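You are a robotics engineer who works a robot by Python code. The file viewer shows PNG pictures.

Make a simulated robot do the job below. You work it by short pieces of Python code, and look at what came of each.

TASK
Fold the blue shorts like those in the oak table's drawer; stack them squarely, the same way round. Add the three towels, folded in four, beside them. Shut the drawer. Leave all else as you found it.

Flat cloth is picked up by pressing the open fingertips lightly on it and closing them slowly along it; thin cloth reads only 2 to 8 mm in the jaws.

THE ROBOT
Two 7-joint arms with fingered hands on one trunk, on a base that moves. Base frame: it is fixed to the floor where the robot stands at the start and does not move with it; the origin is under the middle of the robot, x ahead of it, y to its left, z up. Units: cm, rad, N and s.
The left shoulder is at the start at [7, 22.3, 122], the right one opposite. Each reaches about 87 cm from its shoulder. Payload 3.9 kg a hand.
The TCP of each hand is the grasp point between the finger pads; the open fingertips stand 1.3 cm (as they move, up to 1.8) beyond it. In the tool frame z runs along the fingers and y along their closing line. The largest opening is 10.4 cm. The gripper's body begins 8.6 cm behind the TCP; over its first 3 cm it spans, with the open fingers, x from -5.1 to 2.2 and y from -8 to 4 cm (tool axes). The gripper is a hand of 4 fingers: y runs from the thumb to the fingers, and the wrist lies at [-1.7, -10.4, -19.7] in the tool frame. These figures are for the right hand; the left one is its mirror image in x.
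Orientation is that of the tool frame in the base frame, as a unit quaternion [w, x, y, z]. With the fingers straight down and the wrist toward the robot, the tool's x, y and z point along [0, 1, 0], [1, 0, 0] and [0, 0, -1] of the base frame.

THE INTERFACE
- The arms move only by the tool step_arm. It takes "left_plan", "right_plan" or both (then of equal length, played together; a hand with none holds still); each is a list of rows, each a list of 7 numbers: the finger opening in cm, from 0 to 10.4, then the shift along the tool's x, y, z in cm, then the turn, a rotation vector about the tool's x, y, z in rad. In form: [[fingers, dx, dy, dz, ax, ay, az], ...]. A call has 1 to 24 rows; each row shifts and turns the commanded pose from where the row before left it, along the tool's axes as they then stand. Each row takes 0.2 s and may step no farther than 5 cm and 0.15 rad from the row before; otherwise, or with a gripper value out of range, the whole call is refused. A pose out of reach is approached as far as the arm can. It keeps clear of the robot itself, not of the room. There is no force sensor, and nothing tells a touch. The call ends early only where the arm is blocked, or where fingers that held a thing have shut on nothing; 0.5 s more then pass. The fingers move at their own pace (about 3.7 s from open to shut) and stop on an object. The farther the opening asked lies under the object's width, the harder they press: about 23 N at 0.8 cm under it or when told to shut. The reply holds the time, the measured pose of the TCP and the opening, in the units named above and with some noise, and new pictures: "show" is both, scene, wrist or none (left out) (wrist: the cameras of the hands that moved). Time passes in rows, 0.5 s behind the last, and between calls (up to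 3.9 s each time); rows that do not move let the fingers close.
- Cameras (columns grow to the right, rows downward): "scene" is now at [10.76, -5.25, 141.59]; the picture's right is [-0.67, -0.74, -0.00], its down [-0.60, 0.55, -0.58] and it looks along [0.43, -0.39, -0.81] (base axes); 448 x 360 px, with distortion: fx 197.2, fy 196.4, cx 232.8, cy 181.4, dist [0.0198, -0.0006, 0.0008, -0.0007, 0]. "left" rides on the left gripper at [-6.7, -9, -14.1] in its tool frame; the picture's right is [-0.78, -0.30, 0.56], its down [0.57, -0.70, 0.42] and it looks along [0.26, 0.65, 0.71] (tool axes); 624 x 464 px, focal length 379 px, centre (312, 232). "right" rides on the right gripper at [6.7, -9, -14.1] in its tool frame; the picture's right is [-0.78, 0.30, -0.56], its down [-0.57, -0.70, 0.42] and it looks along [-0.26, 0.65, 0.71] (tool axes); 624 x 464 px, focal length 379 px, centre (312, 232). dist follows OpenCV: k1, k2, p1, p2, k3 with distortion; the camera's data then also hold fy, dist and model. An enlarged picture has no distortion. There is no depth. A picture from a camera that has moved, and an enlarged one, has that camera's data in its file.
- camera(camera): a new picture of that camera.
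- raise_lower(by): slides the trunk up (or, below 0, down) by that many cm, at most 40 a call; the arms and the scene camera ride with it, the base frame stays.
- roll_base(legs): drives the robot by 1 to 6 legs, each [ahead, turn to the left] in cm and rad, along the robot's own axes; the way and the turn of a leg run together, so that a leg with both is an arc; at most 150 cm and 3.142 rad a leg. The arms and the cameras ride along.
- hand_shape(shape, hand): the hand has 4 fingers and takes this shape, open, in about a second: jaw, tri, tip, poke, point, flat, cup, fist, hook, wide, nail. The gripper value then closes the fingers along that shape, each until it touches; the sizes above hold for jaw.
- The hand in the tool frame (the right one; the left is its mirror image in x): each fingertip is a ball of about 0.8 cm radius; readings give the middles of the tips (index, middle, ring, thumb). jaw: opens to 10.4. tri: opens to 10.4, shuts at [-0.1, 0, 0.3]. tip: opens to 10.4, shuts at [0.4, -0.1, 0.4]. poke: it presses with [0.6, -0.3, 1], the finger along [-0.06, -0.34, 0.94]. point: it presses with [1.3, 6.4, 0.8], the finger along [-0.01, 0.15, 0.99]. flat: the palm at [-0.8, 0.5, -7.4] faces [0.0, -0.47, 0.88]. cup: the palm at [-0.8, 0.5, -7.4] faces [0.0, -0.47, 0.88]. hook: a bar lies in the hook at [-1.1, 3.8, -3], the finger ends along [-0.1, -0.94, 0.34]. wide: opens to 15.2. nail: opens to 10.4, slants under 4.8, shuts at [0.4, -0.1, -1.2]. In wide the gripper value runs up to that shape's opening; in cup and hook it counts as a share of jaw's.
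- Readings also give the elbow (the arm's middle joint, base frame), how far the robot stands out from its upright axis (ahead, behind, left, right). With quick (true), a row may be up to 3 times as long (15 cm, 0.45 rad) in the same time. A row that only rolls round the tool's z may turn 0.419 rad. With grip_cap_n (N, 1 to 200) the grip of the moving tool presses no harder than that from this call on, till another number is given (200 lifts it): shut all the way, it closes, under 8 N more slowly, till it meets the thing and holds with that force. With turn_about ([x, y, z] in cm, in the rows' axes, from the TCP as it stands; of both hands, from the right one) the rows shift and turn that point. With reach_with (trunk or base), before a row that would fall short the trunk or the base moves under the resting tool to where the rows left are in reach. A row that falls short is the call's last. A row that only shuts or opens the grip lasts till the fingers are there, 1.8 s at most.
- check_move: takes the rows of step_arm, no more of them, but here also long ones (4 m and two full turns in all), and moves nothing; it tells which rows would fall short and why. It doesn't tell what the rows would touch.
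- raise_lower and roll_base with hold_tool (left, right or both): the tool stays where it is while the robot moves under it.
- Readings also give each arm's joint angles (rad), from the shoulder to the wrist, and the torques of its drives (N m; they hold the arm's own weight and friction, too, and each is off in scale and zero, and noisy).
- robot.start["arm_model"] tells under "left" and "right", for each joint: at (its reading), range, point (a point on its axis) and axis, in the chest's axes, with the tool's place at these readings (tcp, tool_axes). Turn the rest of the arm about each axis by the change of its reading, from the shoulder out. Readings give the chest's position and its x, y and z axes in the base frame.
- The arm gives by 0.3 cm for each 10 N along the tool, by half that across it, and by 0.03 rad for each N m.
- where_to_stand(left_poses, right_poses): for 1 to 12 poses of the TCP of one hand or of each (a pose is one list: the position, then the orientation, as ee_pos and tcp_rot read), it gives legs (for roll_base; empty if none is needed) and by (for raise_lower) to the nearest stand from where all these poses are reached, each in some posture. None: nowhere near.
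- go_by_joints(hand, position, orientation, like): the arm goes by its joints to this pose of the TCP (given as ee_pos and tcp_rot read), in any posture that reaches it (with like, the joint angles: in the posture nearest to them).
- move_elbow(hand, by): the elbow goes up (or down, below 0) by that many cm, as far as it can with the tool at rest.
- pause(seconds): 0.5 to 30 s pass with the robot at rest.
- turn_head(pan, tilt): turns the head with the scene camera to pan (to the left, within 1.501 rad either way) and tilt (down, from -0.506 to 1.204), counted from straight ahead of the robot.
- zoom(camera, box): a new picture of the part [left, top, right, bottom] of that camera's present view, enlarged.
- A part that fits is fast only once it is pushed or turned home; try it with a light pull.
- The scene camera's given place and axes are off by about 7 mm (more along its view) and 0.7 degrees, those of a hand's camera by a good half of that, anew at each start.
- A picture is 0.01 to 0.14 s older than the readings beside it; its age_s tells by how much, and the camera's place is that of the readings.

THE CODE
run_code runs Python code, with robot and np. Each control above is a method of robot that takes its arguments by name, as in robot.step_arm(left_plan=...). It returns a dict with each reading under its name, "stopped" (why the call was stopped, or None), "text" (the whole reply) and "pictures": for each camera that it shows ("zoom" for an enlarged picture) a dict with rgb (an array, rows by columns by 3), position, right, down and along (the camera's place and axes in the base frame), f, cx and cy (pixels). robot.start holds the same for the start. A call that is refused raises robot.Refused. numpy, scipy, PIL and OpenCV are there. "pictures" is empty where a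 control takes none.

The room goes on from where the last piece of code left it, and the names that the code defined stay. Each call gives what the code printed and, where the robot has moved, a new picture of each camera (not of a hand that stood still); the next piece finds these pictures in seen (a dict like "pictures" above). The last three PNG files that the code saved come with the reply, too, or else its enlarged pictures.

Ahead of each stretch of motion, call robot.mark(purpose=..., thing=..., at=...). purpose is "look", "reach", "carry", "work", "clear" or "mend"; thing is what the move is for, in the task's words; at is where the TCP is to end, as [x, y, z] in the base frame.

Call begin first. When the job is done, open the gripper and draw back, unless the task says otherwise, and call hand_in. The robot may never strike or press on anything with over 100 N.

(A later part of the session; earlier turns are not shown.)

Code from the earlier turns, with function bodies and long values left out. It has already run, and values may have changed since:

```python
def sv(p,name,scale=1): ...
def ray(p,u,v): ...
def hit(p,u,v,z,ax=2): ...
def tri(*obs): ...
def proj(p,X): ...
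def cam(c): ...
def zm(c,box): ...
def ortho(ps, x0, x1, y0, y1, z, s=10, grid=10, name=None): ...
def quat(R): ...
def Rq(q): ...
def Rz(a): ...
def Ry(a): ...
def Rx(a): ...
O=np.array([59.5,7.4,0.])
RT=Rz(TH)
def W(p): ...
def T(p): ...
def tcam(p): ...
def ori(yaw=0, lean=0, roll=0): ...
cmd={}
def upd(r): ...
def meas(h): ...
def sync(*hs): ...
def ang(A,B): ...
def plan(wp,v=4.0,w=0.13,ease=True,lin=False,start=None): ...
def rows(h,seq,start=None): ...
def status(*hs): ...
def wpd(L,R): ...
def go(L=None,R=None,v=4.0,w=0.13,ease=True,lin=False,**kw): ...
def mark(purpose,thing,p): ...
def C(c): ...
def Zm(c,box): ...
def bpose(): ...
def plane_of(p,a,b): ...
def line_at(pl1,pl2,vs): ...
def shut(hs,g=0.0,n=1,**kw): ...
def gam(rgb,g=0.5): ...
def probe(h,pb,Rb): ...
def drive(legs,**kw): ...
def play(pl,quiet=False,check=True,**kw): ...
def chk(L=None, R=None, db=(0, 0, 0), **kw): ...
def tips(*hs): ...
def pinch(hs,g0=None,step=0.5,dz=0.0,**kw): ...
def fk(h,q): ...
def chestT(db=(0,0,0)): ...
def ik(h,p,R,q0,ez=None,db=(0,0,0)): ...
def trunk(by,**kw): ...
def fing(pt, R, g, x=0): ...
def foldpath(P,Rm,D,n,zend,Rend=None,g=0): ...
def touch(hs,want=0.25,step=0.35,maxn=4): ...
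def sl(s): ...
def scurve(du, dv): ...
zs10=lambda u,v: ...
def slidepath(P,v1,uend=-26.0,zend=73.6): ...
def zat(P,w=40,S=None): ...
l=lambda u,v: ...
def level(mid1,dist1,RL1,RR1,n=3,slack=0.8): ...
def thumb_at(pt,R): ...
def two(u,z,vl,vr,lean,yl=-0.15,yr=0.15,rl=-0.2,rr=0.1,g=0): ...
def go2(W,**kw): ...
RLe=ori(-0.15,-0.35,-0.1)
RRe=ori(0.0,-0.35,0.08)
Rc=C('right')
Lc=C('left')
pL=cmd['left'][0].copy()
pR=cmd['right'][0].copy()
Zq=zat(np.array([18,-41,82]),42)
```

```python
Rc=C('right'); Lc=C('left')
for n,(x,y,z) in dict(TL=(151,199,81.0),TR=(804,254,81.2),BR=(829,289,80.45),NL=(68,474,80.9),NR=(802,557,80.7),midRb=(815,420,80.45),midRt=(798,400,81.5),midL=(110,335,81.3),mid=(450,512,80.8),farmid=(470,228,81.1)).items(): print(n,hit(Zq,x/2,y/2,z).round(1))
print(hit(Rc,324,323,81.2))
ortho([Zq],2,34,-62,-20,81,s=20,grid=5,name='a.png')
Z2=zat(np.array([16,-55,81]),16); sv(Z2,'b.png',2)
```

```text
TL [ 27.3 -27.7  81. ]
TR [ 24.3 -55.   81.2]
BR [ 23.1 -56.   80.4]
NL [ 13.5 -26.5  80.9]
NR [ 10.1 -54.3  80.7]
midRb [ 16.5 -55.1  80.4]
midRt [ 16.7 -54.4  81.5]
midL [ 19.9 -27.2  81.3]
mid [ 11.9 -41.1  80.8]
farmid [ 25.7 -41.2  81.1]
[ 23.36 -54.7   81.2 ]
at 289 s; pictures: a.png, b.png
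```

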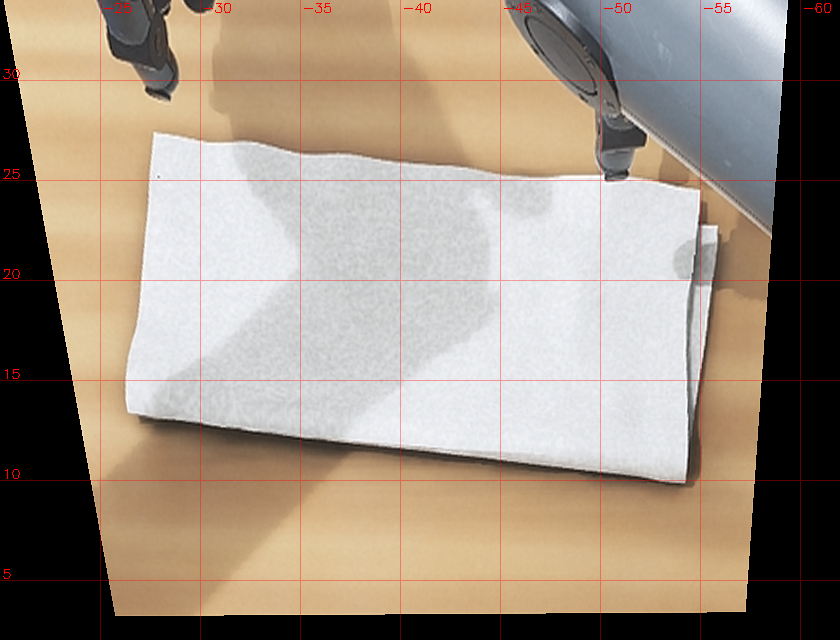

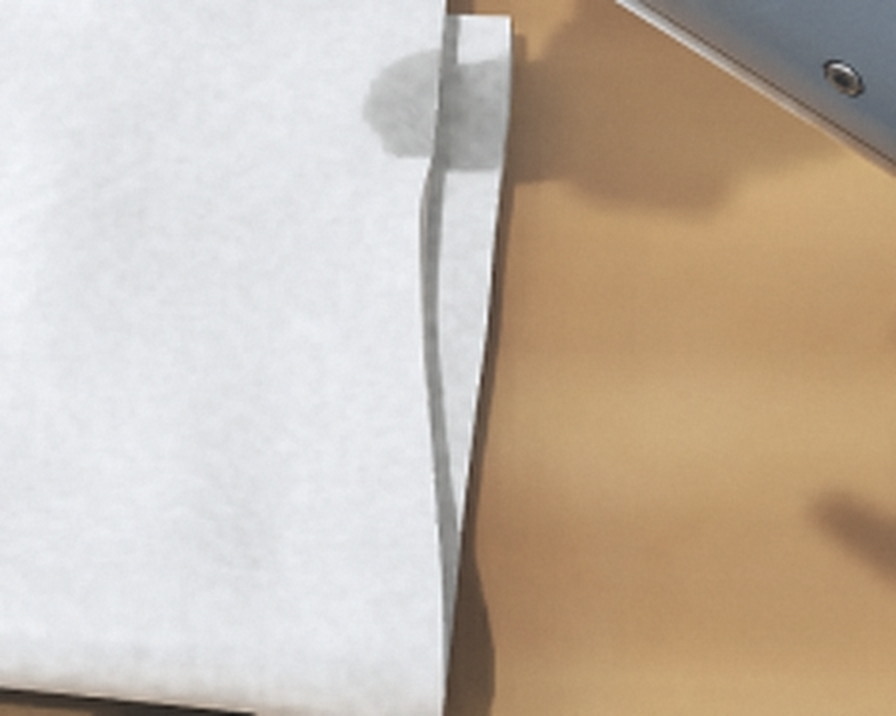

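```python
yaw=1.455; b=np.array([np.cos(yaw),np.sin(yaw),0]); Rp=ori(yaw,0.11,0)
E=np.array([16.4,-55.1,0]); g=5.0
P=E+b*(g/2+0.85-1.35); P[2]=81.55
print(P)
L_=[((21,-19,97),ori(-0.2,0.1,-0.2),3.5),((17,-12,99),ori(-0.2,0.2,-0.2),3.5)]
R_=[((17.5,-52.5,87),ori(1.15,0.08,0),g),(P+[0,0,1.5],Rp,g)]
chk(L=L_,R=R_)
mark('reach','white towel edge',P)
go(L=L_,R=R_)
Zq=zat(np.array([16,-53,82]),22); sv(Zq,'a.png',2)
```

```text
[ 16.63 -53.11  81.55]
13 rows; ['every row is in reach']
left at [ 16.74 -12.07  99.16] err [-0.26 -0.07  0.16] aerr 0.004 gap 3.51 q [ 0.72  1.63 -1.12  1.91  1.33 -0.26  0.5 ] tq [12.53 10.07  9.24 -0.74 -0.65  0.76 -0.03]
right at [ 16.56 -53.    83.21] err [-0.07  0.11  0.16] aerr 0.008 gap 4.83 q [ 0.75  0.56 -0.85  1.27  1.55 -0.98 -1.01] tq [18.1   3.96  7.18  4.9  -0.19  0.49  0.09]
at 292 s; pictures: scene, right, left, a.png
```

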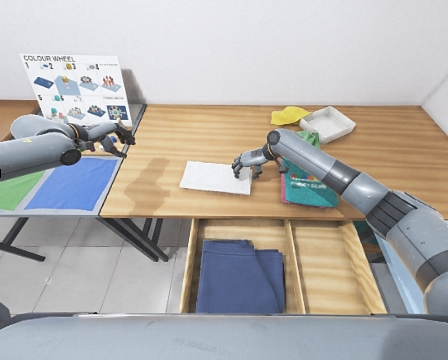

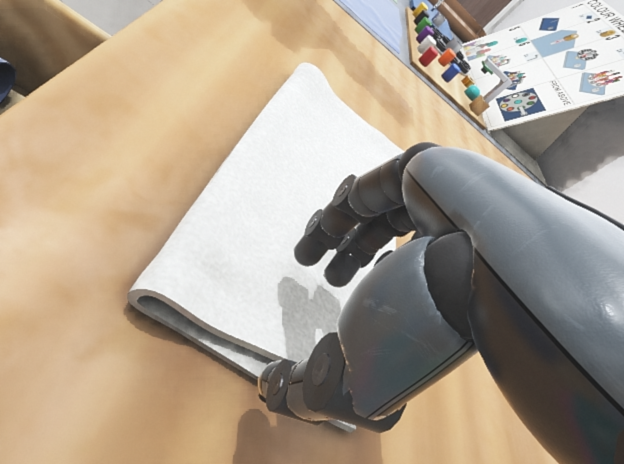

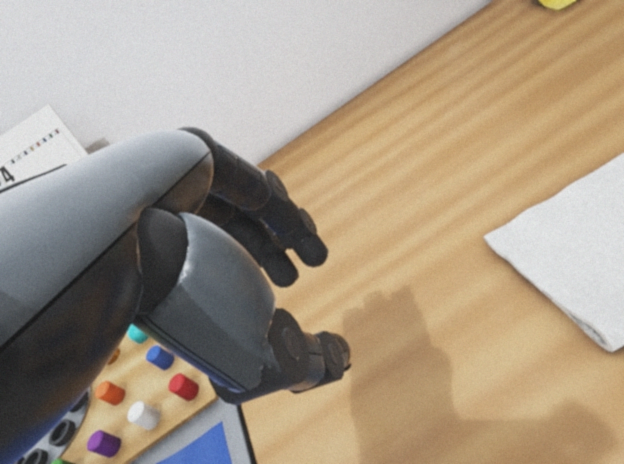

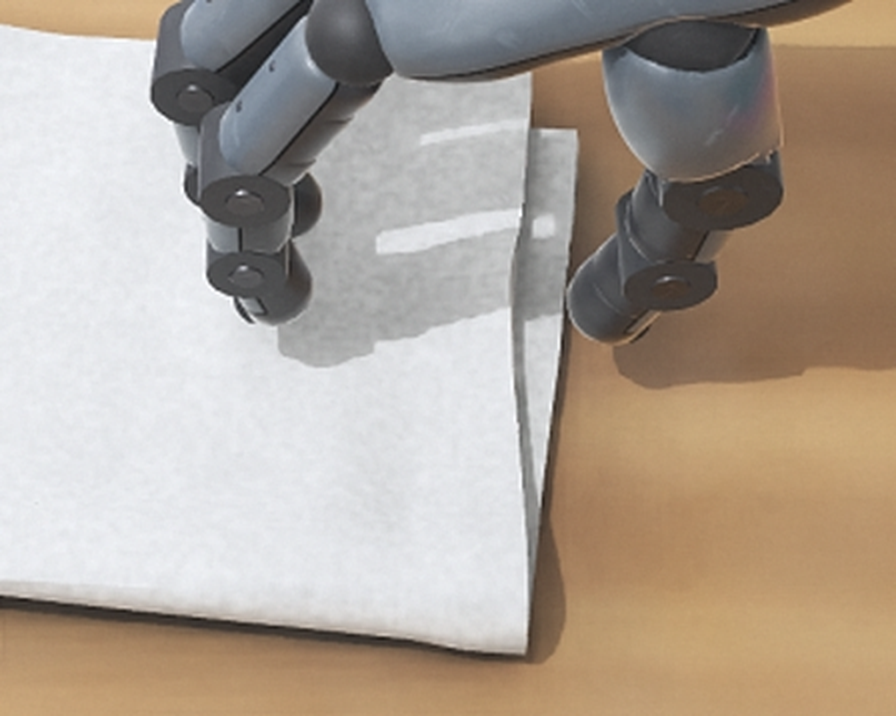

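```python
P[2]=81.25
go(R=[(P,Rp,g)],v=1.2,quiet=True); touch('right')
pinch('right')
Zq=zat(np.array([16,-48,82]),34); sv(Zq,'a.png',2)
```

```text
right at [ 16.62 -53.02  81.42] err [-0.01  0.09  0.17] aerr 0.005 gap 4.86 q [ 0.75  0.53 -0.86  1.21  1.56 -0.97 -1.05] tq [17.77  2.85  6.85  4.23 -0.14  0.42 -0.03]
right tips z [81.28 81.42 81.63 80.7 ] tool [[0.98, 3.13, 0.49], [-1.11, 3.19, 0.35], [-3.24, 3.36, 0.14], [-0.08, -3.4, 0.35]]
right at [ 16.62 -53.03  81.43] err [-0.01  0.08  0.18] aerr 0.006 gap 0.92 q [ 0.75  0.53 -0.86  1.21  1.56 -0.97 -1.06] tq [16.94  3.87  6.72  4.17 -0.27  0.33  0.  ]
at 295 s; pictures: scene, right, a.png
```

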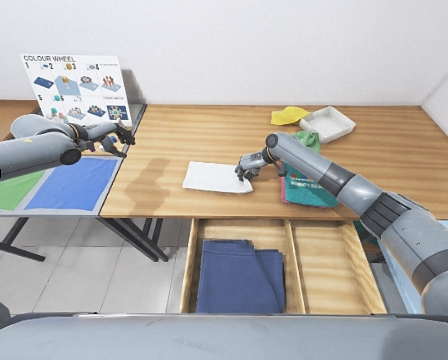

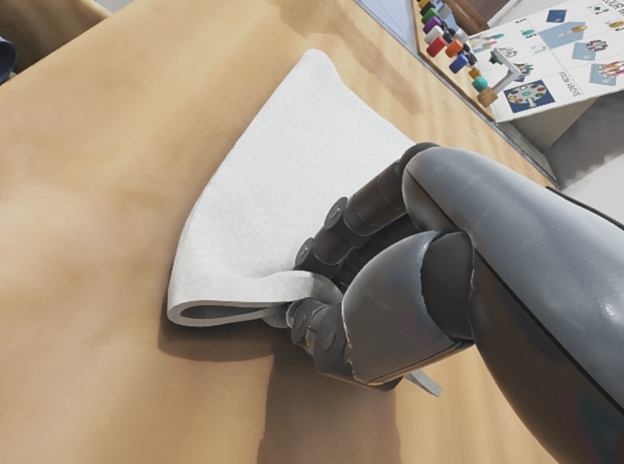

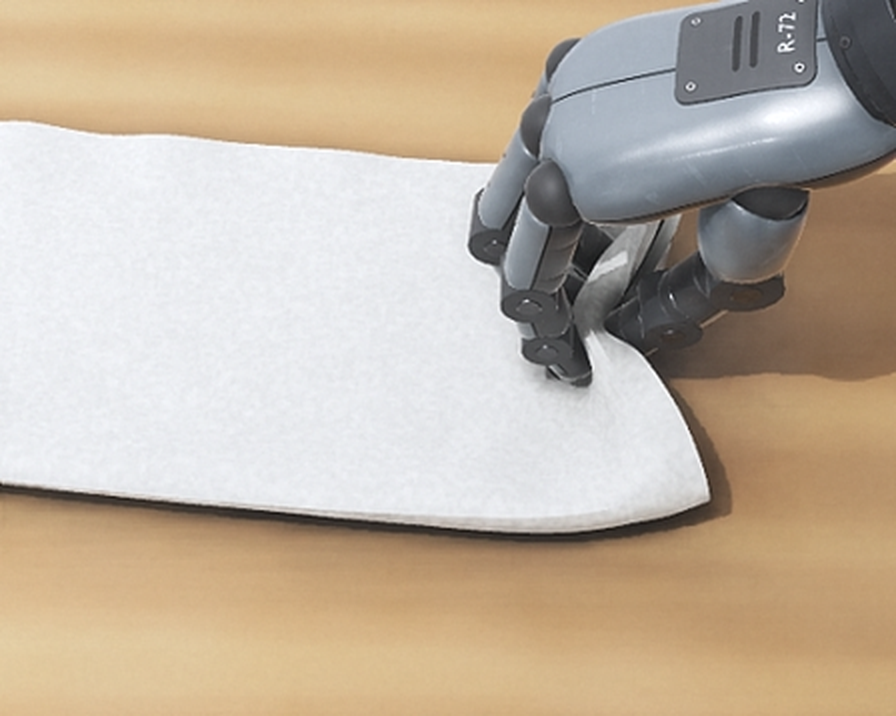

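```python
Zq=zat(np.array([18,-41,82]),42); sv(Zq,'a.png',2)
Lc=C('left'); print([hit(Lc,x,y,z).round(1) for x,y,z in [(485,237,81),(610,350,80.8)]])
sv(Lc,'b.png',1.5)
ortho([Zq],2,34,-62,-20,81,s=20,grid=5,name='c.png')
```

```text
[array([ 27.7, -28.4,  81. ]), array([ 13.7, -26.6,  80.8])]
at 295 s; pictures: a.png, b.png, c.png
```

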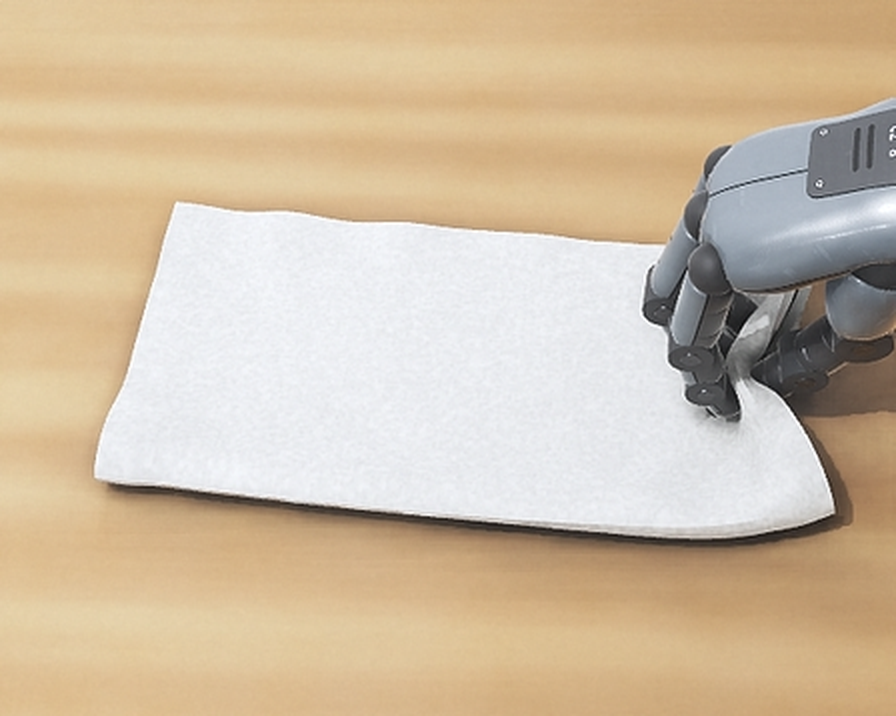

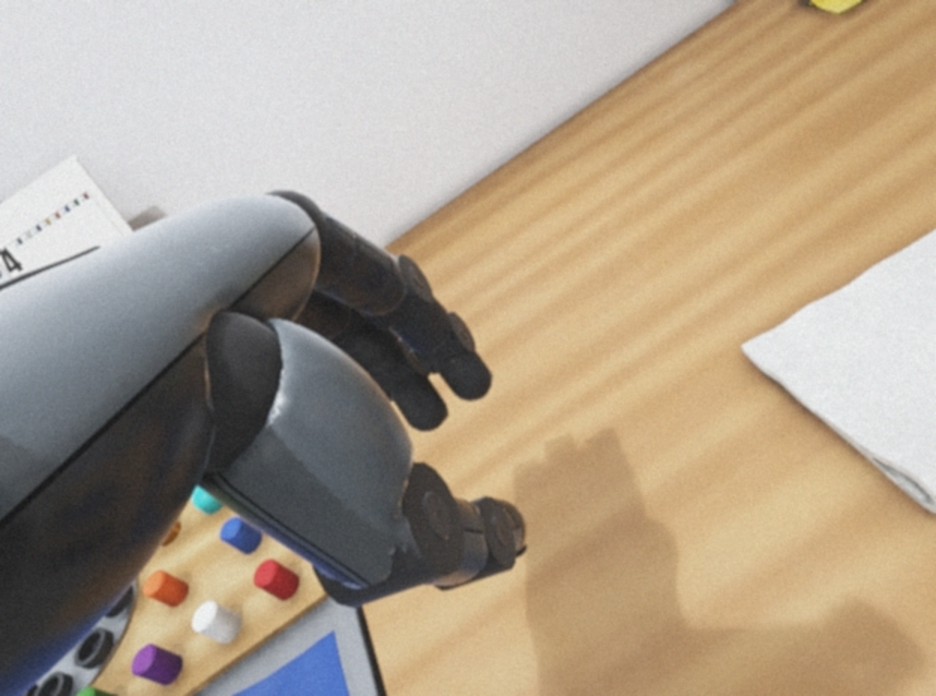

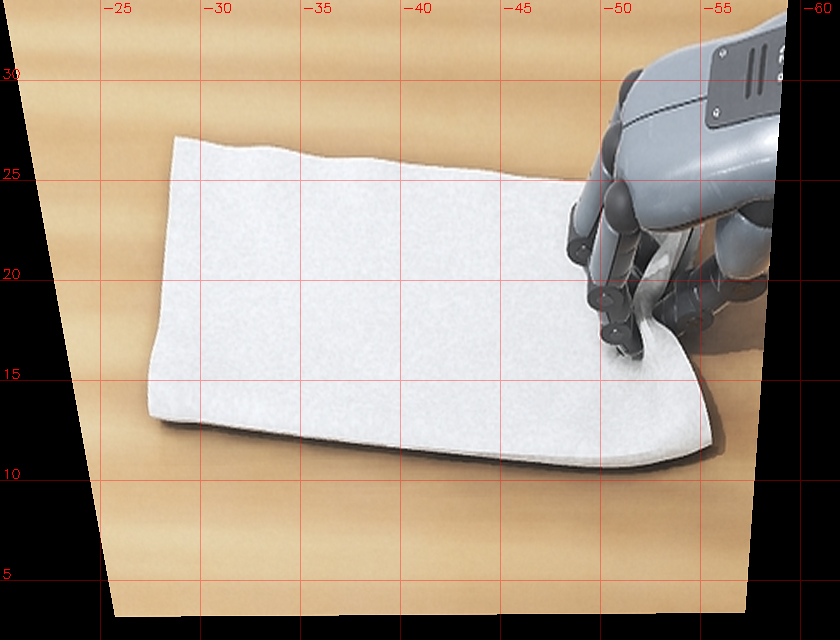

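```python
yaw=1.46; b=np.array([np.cos(yaw),np.sin(yaw),0]); P0=cmd['right'][0].copy()
def sp(P0,b,s,z): p=P0+b*s; p[2]=z; return p
W=[(sp(P0,b,1.3,84.5),ori(yaw,0.15),0),(sp(P0,b,5.3,88.5),ori(yaw,0.1),0),(sp(P0,b,10.5,90.6),ori(yaw,-0.05),0),(sp(P0,b,15,87.6),ori(yaw,-0.22),0),(sp(P0,b,18.4,84.2),ori(yaw,-0.35),0)]
mark('work','white towel',W[-1][0])
go(R=W,v=1.9,w=0.09)
Zq=zat(np.array([18,-37,82]),32); sv(Zq,'a.png',2)
```

```text
Traceback (most recent call last):
  File "code119", line 4, in <module>
    mark('work','white towel',W[-1][0])
    ~~~~^^^^^^^^^^^^^^^^^^^^^^^^^^^^^^^
  File "code7", line 79, in mark
    def mark(purpose,thing,p): robot.mark(purpose=purpose,thing=thing,at=[float(x) for x in W(p)])
                                                                                            ~^^^
TypeError: 'list' object is not callable
at 295 s; pictures: none, as the robot has not moved
```

```python
WP=W
import linecache
src=''.join(linecache.getlines('code7'))
print(src[:1500])
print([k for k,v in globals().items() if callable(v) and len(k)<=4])
```

```text
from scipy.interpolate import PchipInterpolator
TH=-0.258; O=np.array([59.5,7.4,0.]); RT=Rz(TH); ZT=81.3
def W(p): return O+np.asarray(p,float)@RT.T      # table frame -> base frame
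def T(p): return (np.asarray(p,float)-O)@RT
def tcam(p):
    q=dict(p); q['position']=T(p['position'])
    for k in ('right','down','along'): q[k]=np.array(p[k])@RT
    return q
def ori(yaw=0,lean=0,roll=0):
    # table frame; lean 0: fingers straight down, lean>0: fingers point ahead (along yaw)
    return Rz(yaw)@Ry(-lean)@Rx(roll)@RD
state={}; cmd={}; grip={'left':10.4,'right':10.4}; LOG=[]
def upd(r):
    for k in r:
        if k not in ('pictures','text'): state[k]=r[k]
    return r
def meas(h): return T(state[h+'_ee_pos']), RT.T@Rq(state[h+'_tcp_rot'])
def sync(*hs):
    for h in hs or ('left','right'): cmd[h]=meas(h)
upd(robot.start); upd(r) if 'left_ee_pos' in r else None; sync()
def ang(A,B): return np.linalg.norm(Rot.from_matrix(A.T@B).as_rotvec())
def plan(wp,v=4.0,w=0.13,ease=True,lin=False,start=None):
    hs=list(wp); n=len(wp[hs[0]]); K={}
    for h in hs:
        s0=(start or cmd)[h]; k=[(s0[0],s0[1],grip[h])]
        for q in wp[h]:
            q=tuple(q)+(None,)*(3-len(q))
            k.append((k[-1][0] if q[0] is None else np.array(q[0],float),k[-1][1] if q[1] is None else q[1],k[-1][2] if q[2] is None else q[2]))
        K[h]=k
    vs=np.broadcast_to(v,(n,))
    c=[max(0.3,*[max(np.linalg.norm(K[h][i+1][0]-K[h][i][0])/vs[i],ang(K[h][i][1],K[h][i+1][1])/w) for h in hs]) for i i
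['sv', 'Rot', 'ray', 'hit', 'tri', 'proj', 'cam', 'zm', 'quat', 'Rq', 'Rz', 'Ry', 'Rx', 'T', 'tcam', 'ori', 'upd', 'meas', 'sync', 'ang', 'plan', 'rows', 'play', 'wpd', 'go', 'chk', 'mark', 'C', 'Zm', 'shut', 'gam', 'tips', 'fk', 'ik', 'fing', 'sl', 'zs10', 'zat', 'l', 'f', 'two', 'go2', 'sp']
at 295 s; pictures: none, as the robot has not moved
```

```python
def W(p): return O+np.asarray(p,float)@RT.T
mark('work','white towel',WP[-1][0])
go(R=WP,v=1.9,w=0.09)
Zq=zat(np.array([18,-37,82]),32); sv(Zq,'a.png',2)
```

```text
15 rows; right hand would fall short: row 14, 15 (row 14: the arm is stretched; short by 1.3 cm and 0.035 rad; the last pose is in reach with the trunk moved by -10.0 cm; with reach_with the robot looks for a place from which the rows are in reach)
right fingertips at the last pose, as now bent (base frame): [[68.2, -29.7, 83.7], [70.0, -30.4, 83.7], [71.7, -31.3, 84.1], [68.5, -31.2, 84.5]]
Traceback (most recent call last):
  File "code121", line 3, in <module>
    go(R=WP,v=1.9,w=0.09)
    ~~^^^^^^^^^^^^^^^^^^^
  File "code7", line 75, in go
    def go(L=None,R=None,v=4.0,w=0.13,ease=True,lin=False,**kw): return play(plan(wpd(L,R),v,w,ease,lin),**kw)
                                                                        ~~~~^^^^^^^^^^^^^^^^^^^^^^^^^^^^^^^^^^
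  File "code19", line 7, in play
    if 'fall short' in t: print(N,'rows;',t); raise RuntimeError('not in reach; nothing moved')
                                              ^^^^^^^^^^^^^^^^^^^^^^^^^^^^^^^^^^^^^^^^^^^^^^^^^
RuntimeError: not in reach; nothing moved
at 295 s; pictures: scene
```

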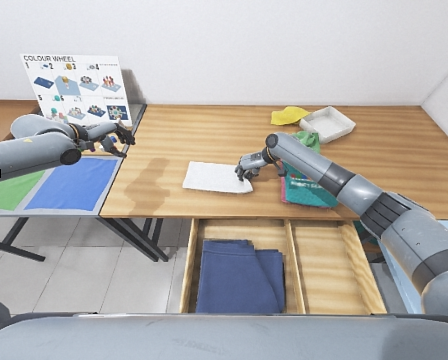

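```python
for ln in [-0.15,-0.05,0.05]:
    WP=[(sp(P0,b,1.3,84.5),ori(yaw,0.15),0),(sp(P0,b,5.3,88.5),ori(yaw,0.15),0),(sp(P0,b,10.5,90.6),ori(yaw,0.1),0),(sp(P0,b,15,87.6),ori(yaw,ln/2),0),(sp(P0,b,18.4,84.2),ori(yaw,ln),0),(sp(P0,b,20.6,83.2),ori(yaw,ln),0)]
    chk(R=WP)
```

```text
8 rows; ['right hand would fall short: row 7, 8 (row 7: the arm is stretched; short by 0.3 cm and 0.0 rad; the last pose is in reach with the trunk moved by -5.0 cm; with reach_with the robot looks for a place from which the rows are in reach)']
8 rows; ['right hand would fall short: row 8 (row 8: the arm is stretched; short by 1.3 cm and 0.0 rad; the last pose is in reach with the trunk moved by -5.0 cm; with reach_with the robot looks for a place from which the rows are in reach)']
8 rows; ['right hand would fall short: row 8 (row 8: the arm is stretched; short by 0.4 cm and 0.0 rad; the last pose is in reach with the trunk moved by -5.0 cm; with reach_with the robot looks for a place from which the rows are in reach)']
at 295 s; pictures: scene
```

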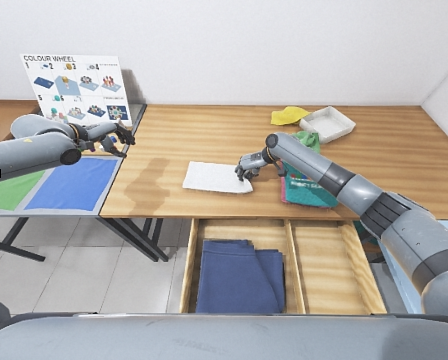

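```python
mark('work','white towel',sp(P0,b,18.4,84.2))
trunk(-9,hold_tool='both'); status()
WP=[(sp(P0,b,1.3,84.5),ori(yaw,0.15),0),(sp(P0,b,5.3,88.5),ori(yaw,0.1),0),(sp(P0,b,10.5,90.6),ori(yaw,0),0),(sp(P0,b,15,87.6),ori(yaw,-0.15),0),(sp(P0,b,18.4,84.2),ori(yaw,-0.25),0)]
chk(R=WP+[(sp(P0,b,20.6,83.2),ori(yaw,-0.25),0)])
go(R=WP,v=1.9,w=0.09)
Zq=zat(np.array([18,-37,82]),32); sv(Zq,'a.png',2)
```

```text
trunk [5.49, -27.98, 118.02] None
left at [ 16.77 -12.06  99.22] err [0. 0. 0.] aerr 0.000 gap 3.51 q [ 0.88  1.76 -1.08  1.98  1.62 -0.41  0.35] tq [11.48  8.8   9.06 -1.28 -0.91  0.99  0.05]
right at [ 16.62 -53.04  81.45] err [0. 0. 0.] aerr 0.000 gap 0.65 q [ 0.79  0.67 -0.82  1.46  1.56 -1.04 -0.85] tq [17.11  3.51  7.52  3.69 -0.21  0.41  0.02]
8 rows; ['every row is in reach']
right at [ 18.54 -34.78  84.16] err [-0.13  0.04 -0.04] aerr 0.006 gap 0.54 q [ 1.28  0.05 -1.07  0.81  1.35 -1.17 -0.57] tq [19.73  2.48  5.81  3.76 -0.68  0.53  0.05]
at 301 s; pictures: scene, right, a.png
```

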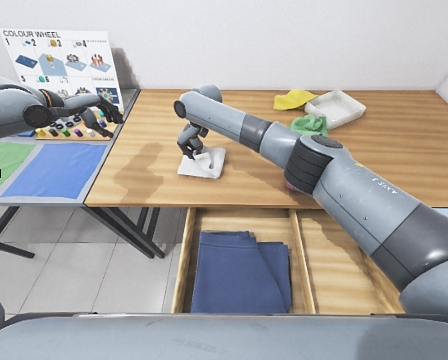

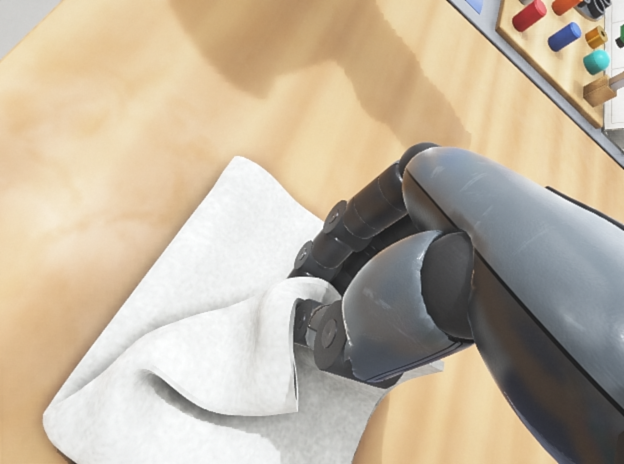

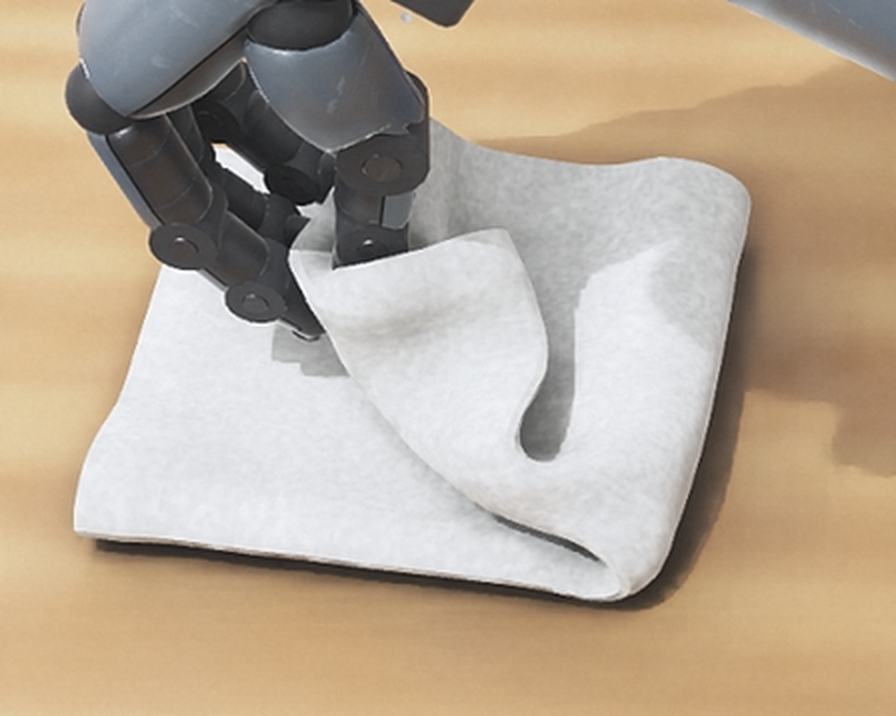

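```python
Rc=C('right'); Lc=C('left')
for n,(x,y,z) in dict(NL=(76,532,80.8),L2=(160,268,81),NR=(640,592,81),R1=(690,480,81.3),R2=(722,340,81.3),R3=(750,205,81.3),FR=(680,157,81.8),nearmid=(350,562,80.8)).items(): print(n,hit(Zq,x/2,y/2,z).round(1))
print(tri((Zq,510/2,232/2),(Rc,297,411)))
print(tri((Zq,540/2,461/2),(Rc,148,370)))
ortho([Zq],5,32,-50,-22,81.2,s=26,grid=5,name='a.png')
try:
    print(proj(Lc,np.array([19,-35,83])))
except Exception as e: print(e)
sv(Lc,'b.png',1.5)
```

```text
NL [ 13.3 -27.6  80.8]
L2 [ 22.4 -28.4  81. ]
NR [ 11.3 -42.3  81. ]
R1 [ 14.7 -43.5  81.3]
R2 [ 19.6 -44.2  81.3]
R3 [ 24.7 -44.8  81.3]
FR [ 26.  -42.8  81.8]
nearmid [ 12.4 -34.8  80.8]
(array([ 18.06, -39.12,  87.04]), [0.0, 0.0])
(array([ 13.31, -39.8 ,  83.76]), [0.11, 0.11])
[627.17 226.12]
at 301 s; pictures: a.png, b.png
```

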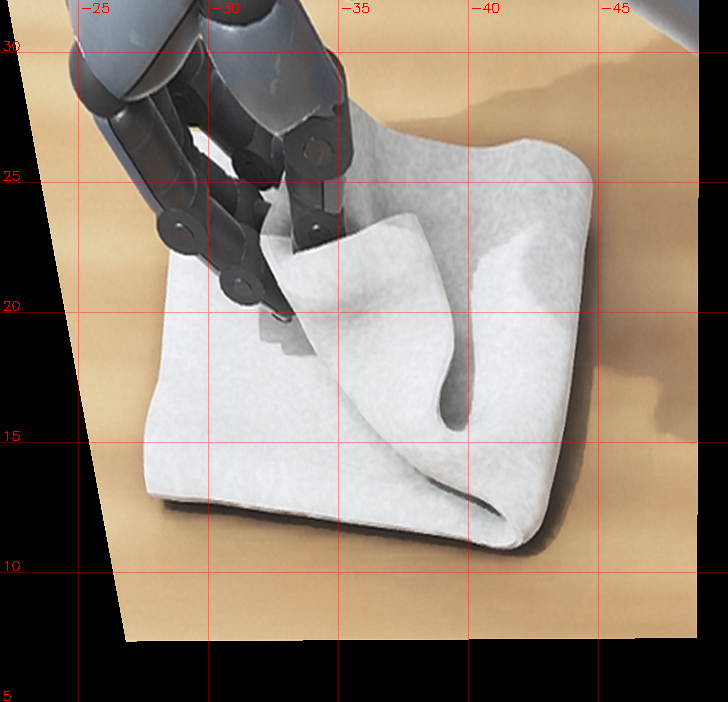

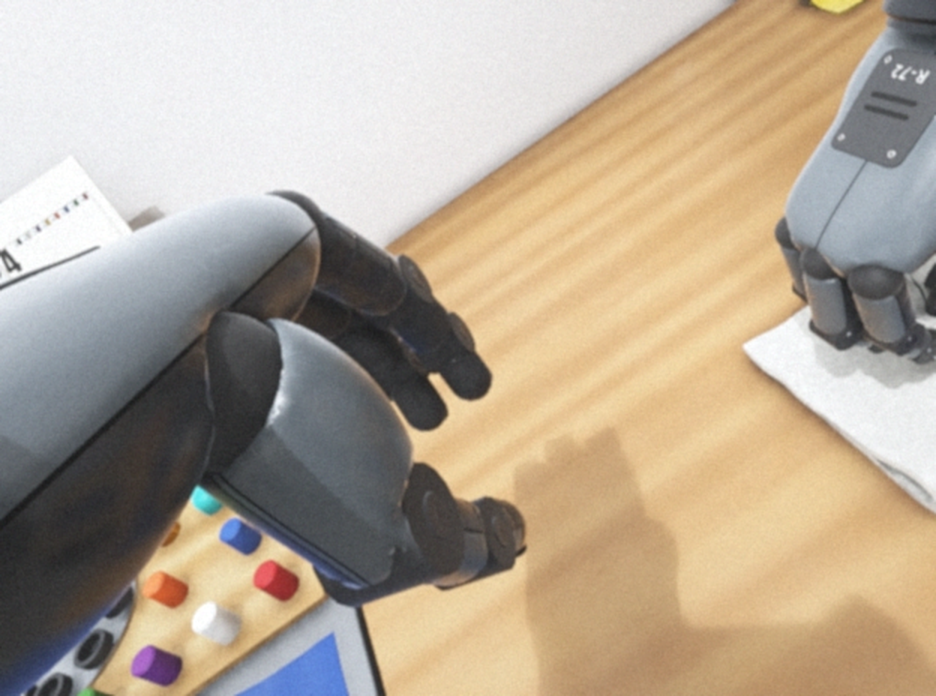

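```python
Rf=ori(yaw,-0.22)
go(R=[(sp(P0,b,21.6,83.7),Rf,0)],v=1.3)
Zq=zat(np.array([18,-35,82]),32); sv(Zq,'a.png',2)
```

```text
right at [ 18.94 -31.64  83.67] err [-0.08  0.   -0.03] aerr 0.005 gap 0.46 q [ 1.42 -0.17 -1.1   0.38  1.51 -1.09 -0.75] tq [19.85  3.57  3.36  2.73 -0.56  0.53  0.08]
at 302 s; pictures: scene, right, a.png
```

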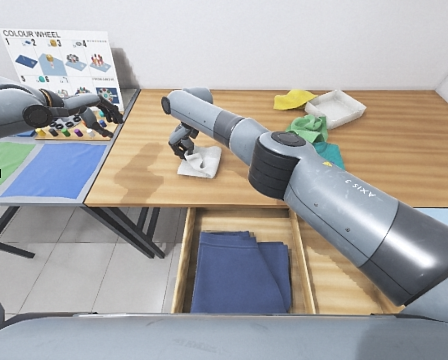

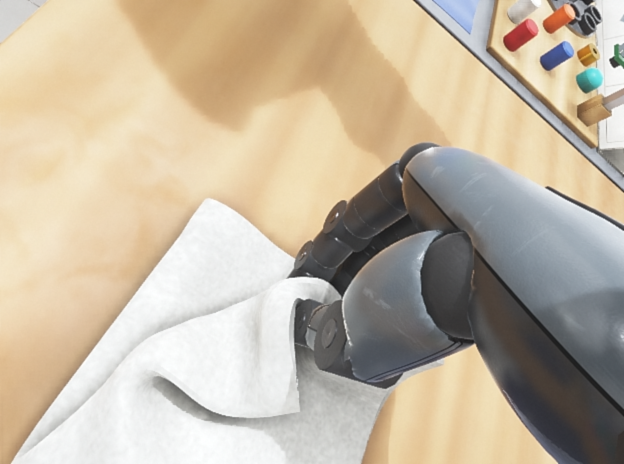

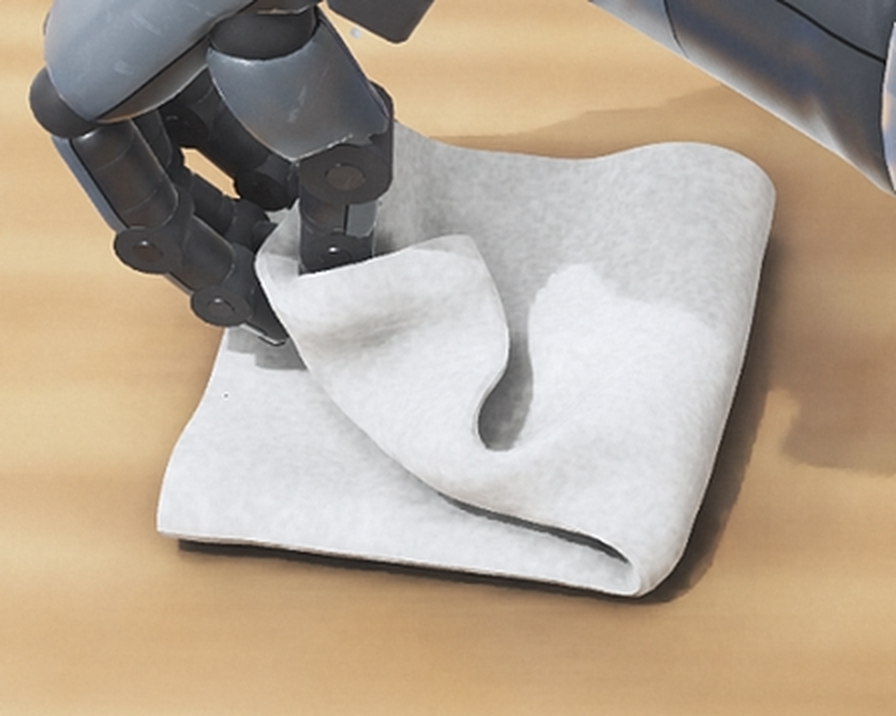

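```python
Rc=C('right'); Lc=C('left')
for n,(x,y,z) in dict(NL=(158,532,80.8),L2=(225,335,81),NR=(665,580,81),R1=(706,480,81.3),R2=(745,330,81.3),R3=(774,205,81.3),FR=(690,143,82.3),nearmid=(400,563,80.8)).items(): print(n,hit(Zq,x/2,y/2,z).round(1))
print(tri((Zq,472/2,237/2),(Rc,299,411)))
ortho([Zq],5,32,-50,-22,81.2,s=26,grid=5,name='a.png')
Lz=Zm('left',[464,120,624,360]); sv(Lz,'b.png',1.5)
Rz_=Zm('right',[230,240,460,440]); sv(Rz_,'c.png',1.5)
```

```text
NL [ 13.3 -27.6  80.8]
L2 [ 19.9 -28.3  81. ]
NR [ 11.7 -40.8  81. ]
R1 [ 14.7 -41.7  81.3]
R2 [ 19.9 -42.5  81.3]
R3 [ 24.6 -43.1  81.3]
FR [ 26.  -40.7  82.3]
nearmid [ 12.3 -33.9  80.8]
(array([ 18.46, -35.97,  86.43]), [0.03, 0.03])
at 302 s; pictures: a.png, b.png, c.png
```

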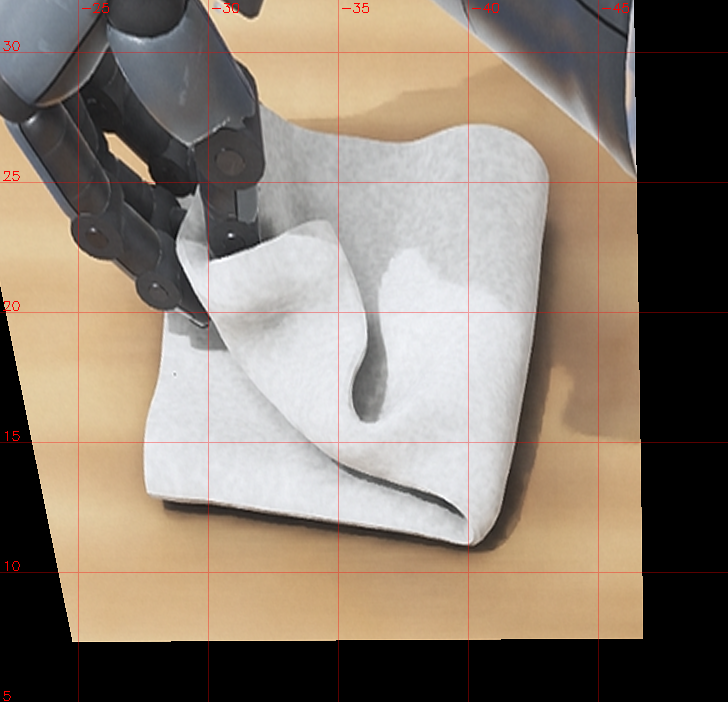

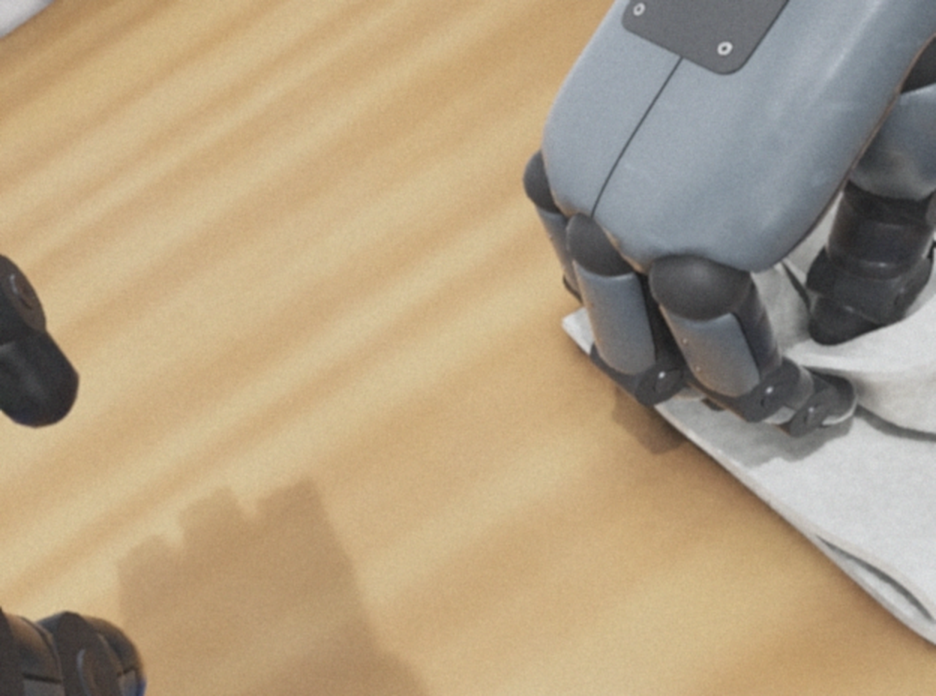

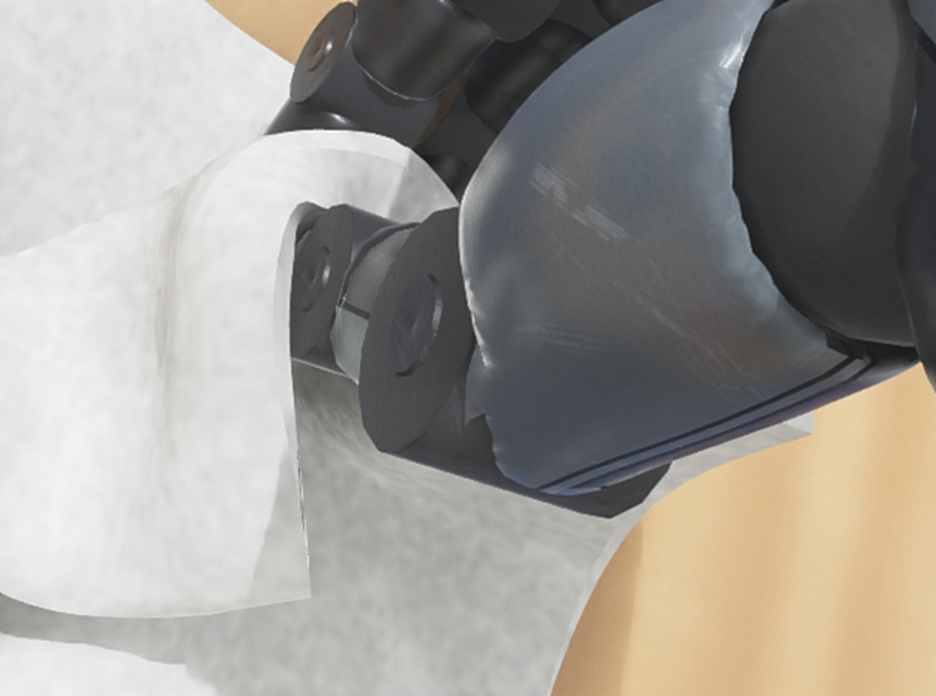

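```python
mark('clear','white towel',sp(P0,b,22.6,91))
play({'right':[(sp(P0,b,21.9,83.7),ori(yaw,-0.2),0),(sp(P0,b,22.1,83.8),ori(yaw,-0.18),4),(sp(P0,b,22.1,84.0),ori(yaw,-0.16),4),(sp(P0,b,22.1,84.2),ori(yaw,-0.14),4),(sp(P0,b,22.1,84.3),ori(yaw,-0.12),4),(sp(P0,b,22.1,84.4),ori(yaw,-0.1),4),(sp(P0,b,22.2,84.5),ori(yaw,-0.08),4)]},quiet=True)
go(R=[(sp(P0,b,23.4,87),ori(yaw,0.0),4),(sp(P0,b,23.4,91),ori(yaw,0.05),4)],v=1.8)
Zq=zat(np.array([18,-35,82]),32); sv(Zq,'a.png',2)
```

```text
right at [ 19.18 -29.88  90.99] err [-0.04 -0.02 -0.01] aerr 0.007 gap 4.08 q [ 1.36  0.2  -1.14  0.98  1.65 -0.94 -0.57] tq [20.54  2.74  7.88  1.67 -0.32  0.62  0.04]
at 305 s; pictures: scene, right, a.png
```

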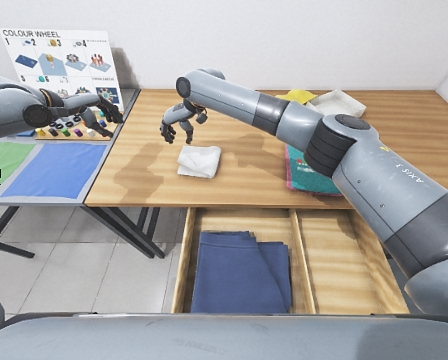

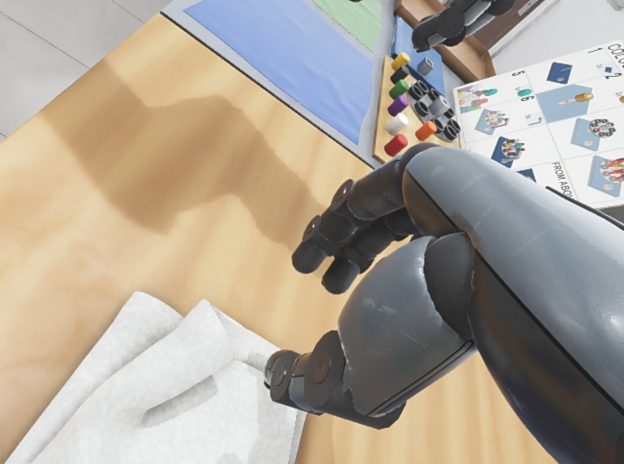

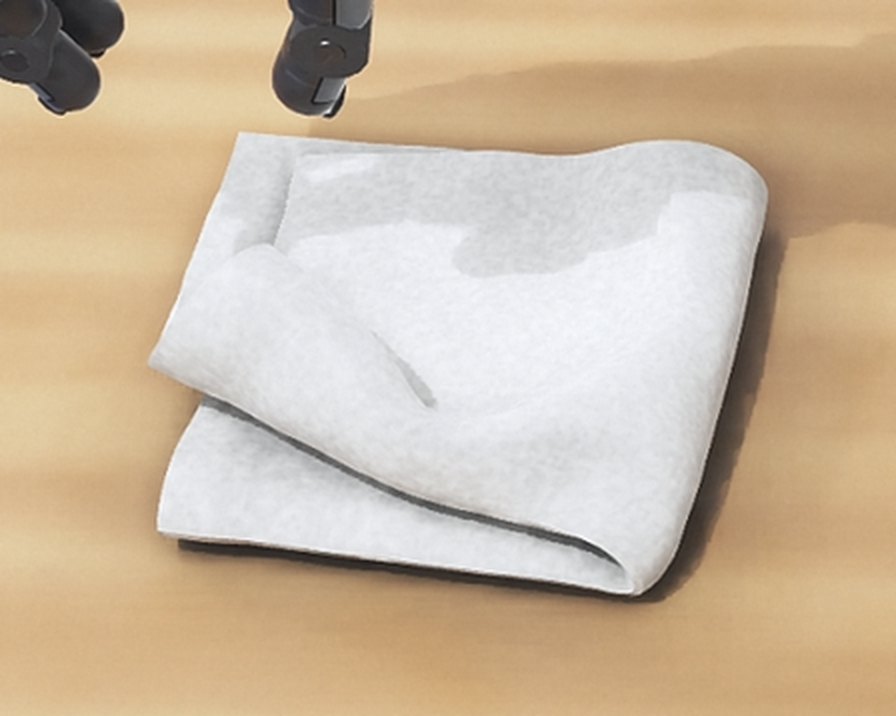

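```python
Rc=C('right'); Lc=C('left')
for n,(x,y,z) in dict(NL=(158,532,80.8),NR=(662,582,81),R1=(700,490,81.3),R2=(738,330,81.3),R3=(768,200,81.3),FL=(238,132,81.3),FLtop=(297,155,81.9)).items(): print(n,hit(Zq,x/2,y/2,z).round(1))
print('corner',tri((Zq,149/2,360/2),(Rc,204,298)))
print('ridge end',tri((Zq,435/2,405/2),(Rc,143,420)))
ortho([Zq],5,32,-50,-22,81.2,s=26,grid=5,name='a.png')
Lz=Zm('left',[464,160,624,400]); sv(Lz,'b.png',1.5)
Rz_=Zm('right',[40,260,320,464]); sv(Rz_,'c.png',1.5)
```

```text
NL [ 13.3 -27.5  80.8]
NR [ 11.6 -40.7  81. ]
R1 [ 14.3 -41.6  81.3]
R2 [ 19.9 -42.3  81.3]
R3 [ 24.8 -42.9  81.3]
FL [ 27.4 -27.6  81.3]
FLtop [ 25.9 -29.6  81.9]
corner (array([ 15.87, -27.96,  84.34]), [0.3, 0.3])
ridge end (array([ 15.67, -34.82,  83.08]), [0.03, 0.03])
at 305 s; pictures: a.png, b.png, c.png
```

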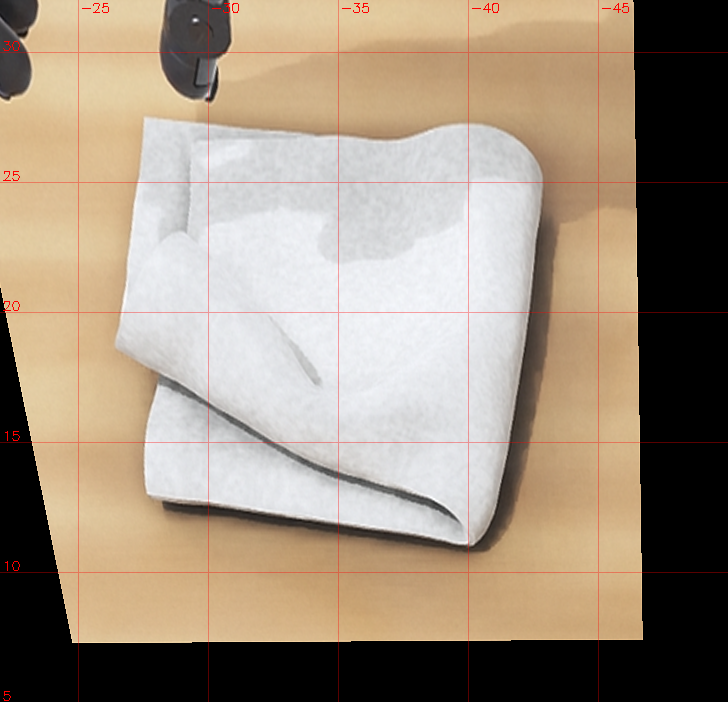

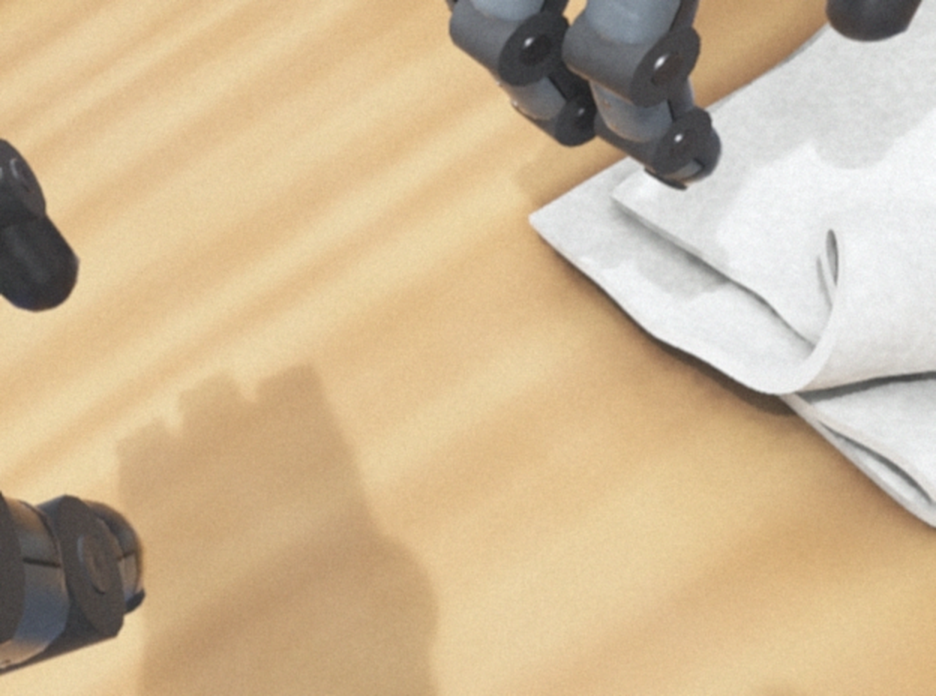

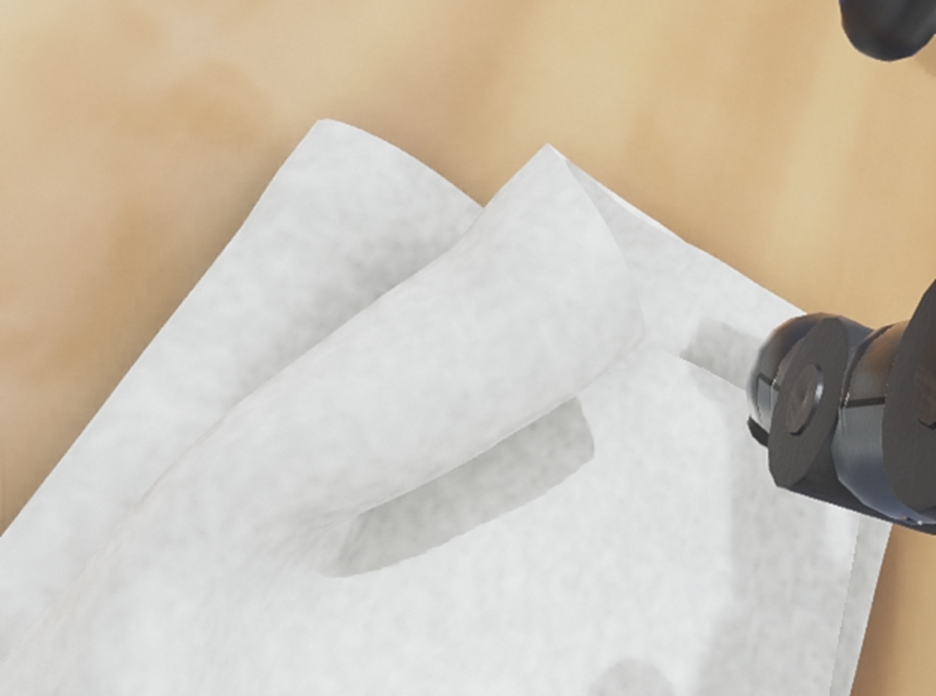

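```python
yaw=1.45; b=np.array([np.cos(yaw),np.sin(yaw),0]); Rp=ori(yaw,0.2,0); g=5.0
E=np.array([18.5,-42.15,0]); P=E+b*((g/2+0.85)*np.cos(0.2)-1.35-0.07); P[2]=81.75; print(P)
mark('reach','white towel',P)
go(R=[((18.8,-38,88.5),ori(yaw,0.15),g),(P+[0,0,1.6],Rp,g)],v=3.0)
Zq=zat(np.array([18,-39,82]),24); sv(Zq,'a.png',2)
```

```text
[ 18.72 -40.3   81.75]
right at [ 18.65 -40.31  83.34] err [-0.07 -0.01 -0.01] aerr 0.006 gap 4.89 q [ 1.05  0.48 -1.08  1.26  1.71 -0.81 -0.79] tq [19.79  2.23  8.29  2.81 -0.31  0.68  0.02]
at 307 s; pictures: scene, right, a.png
```

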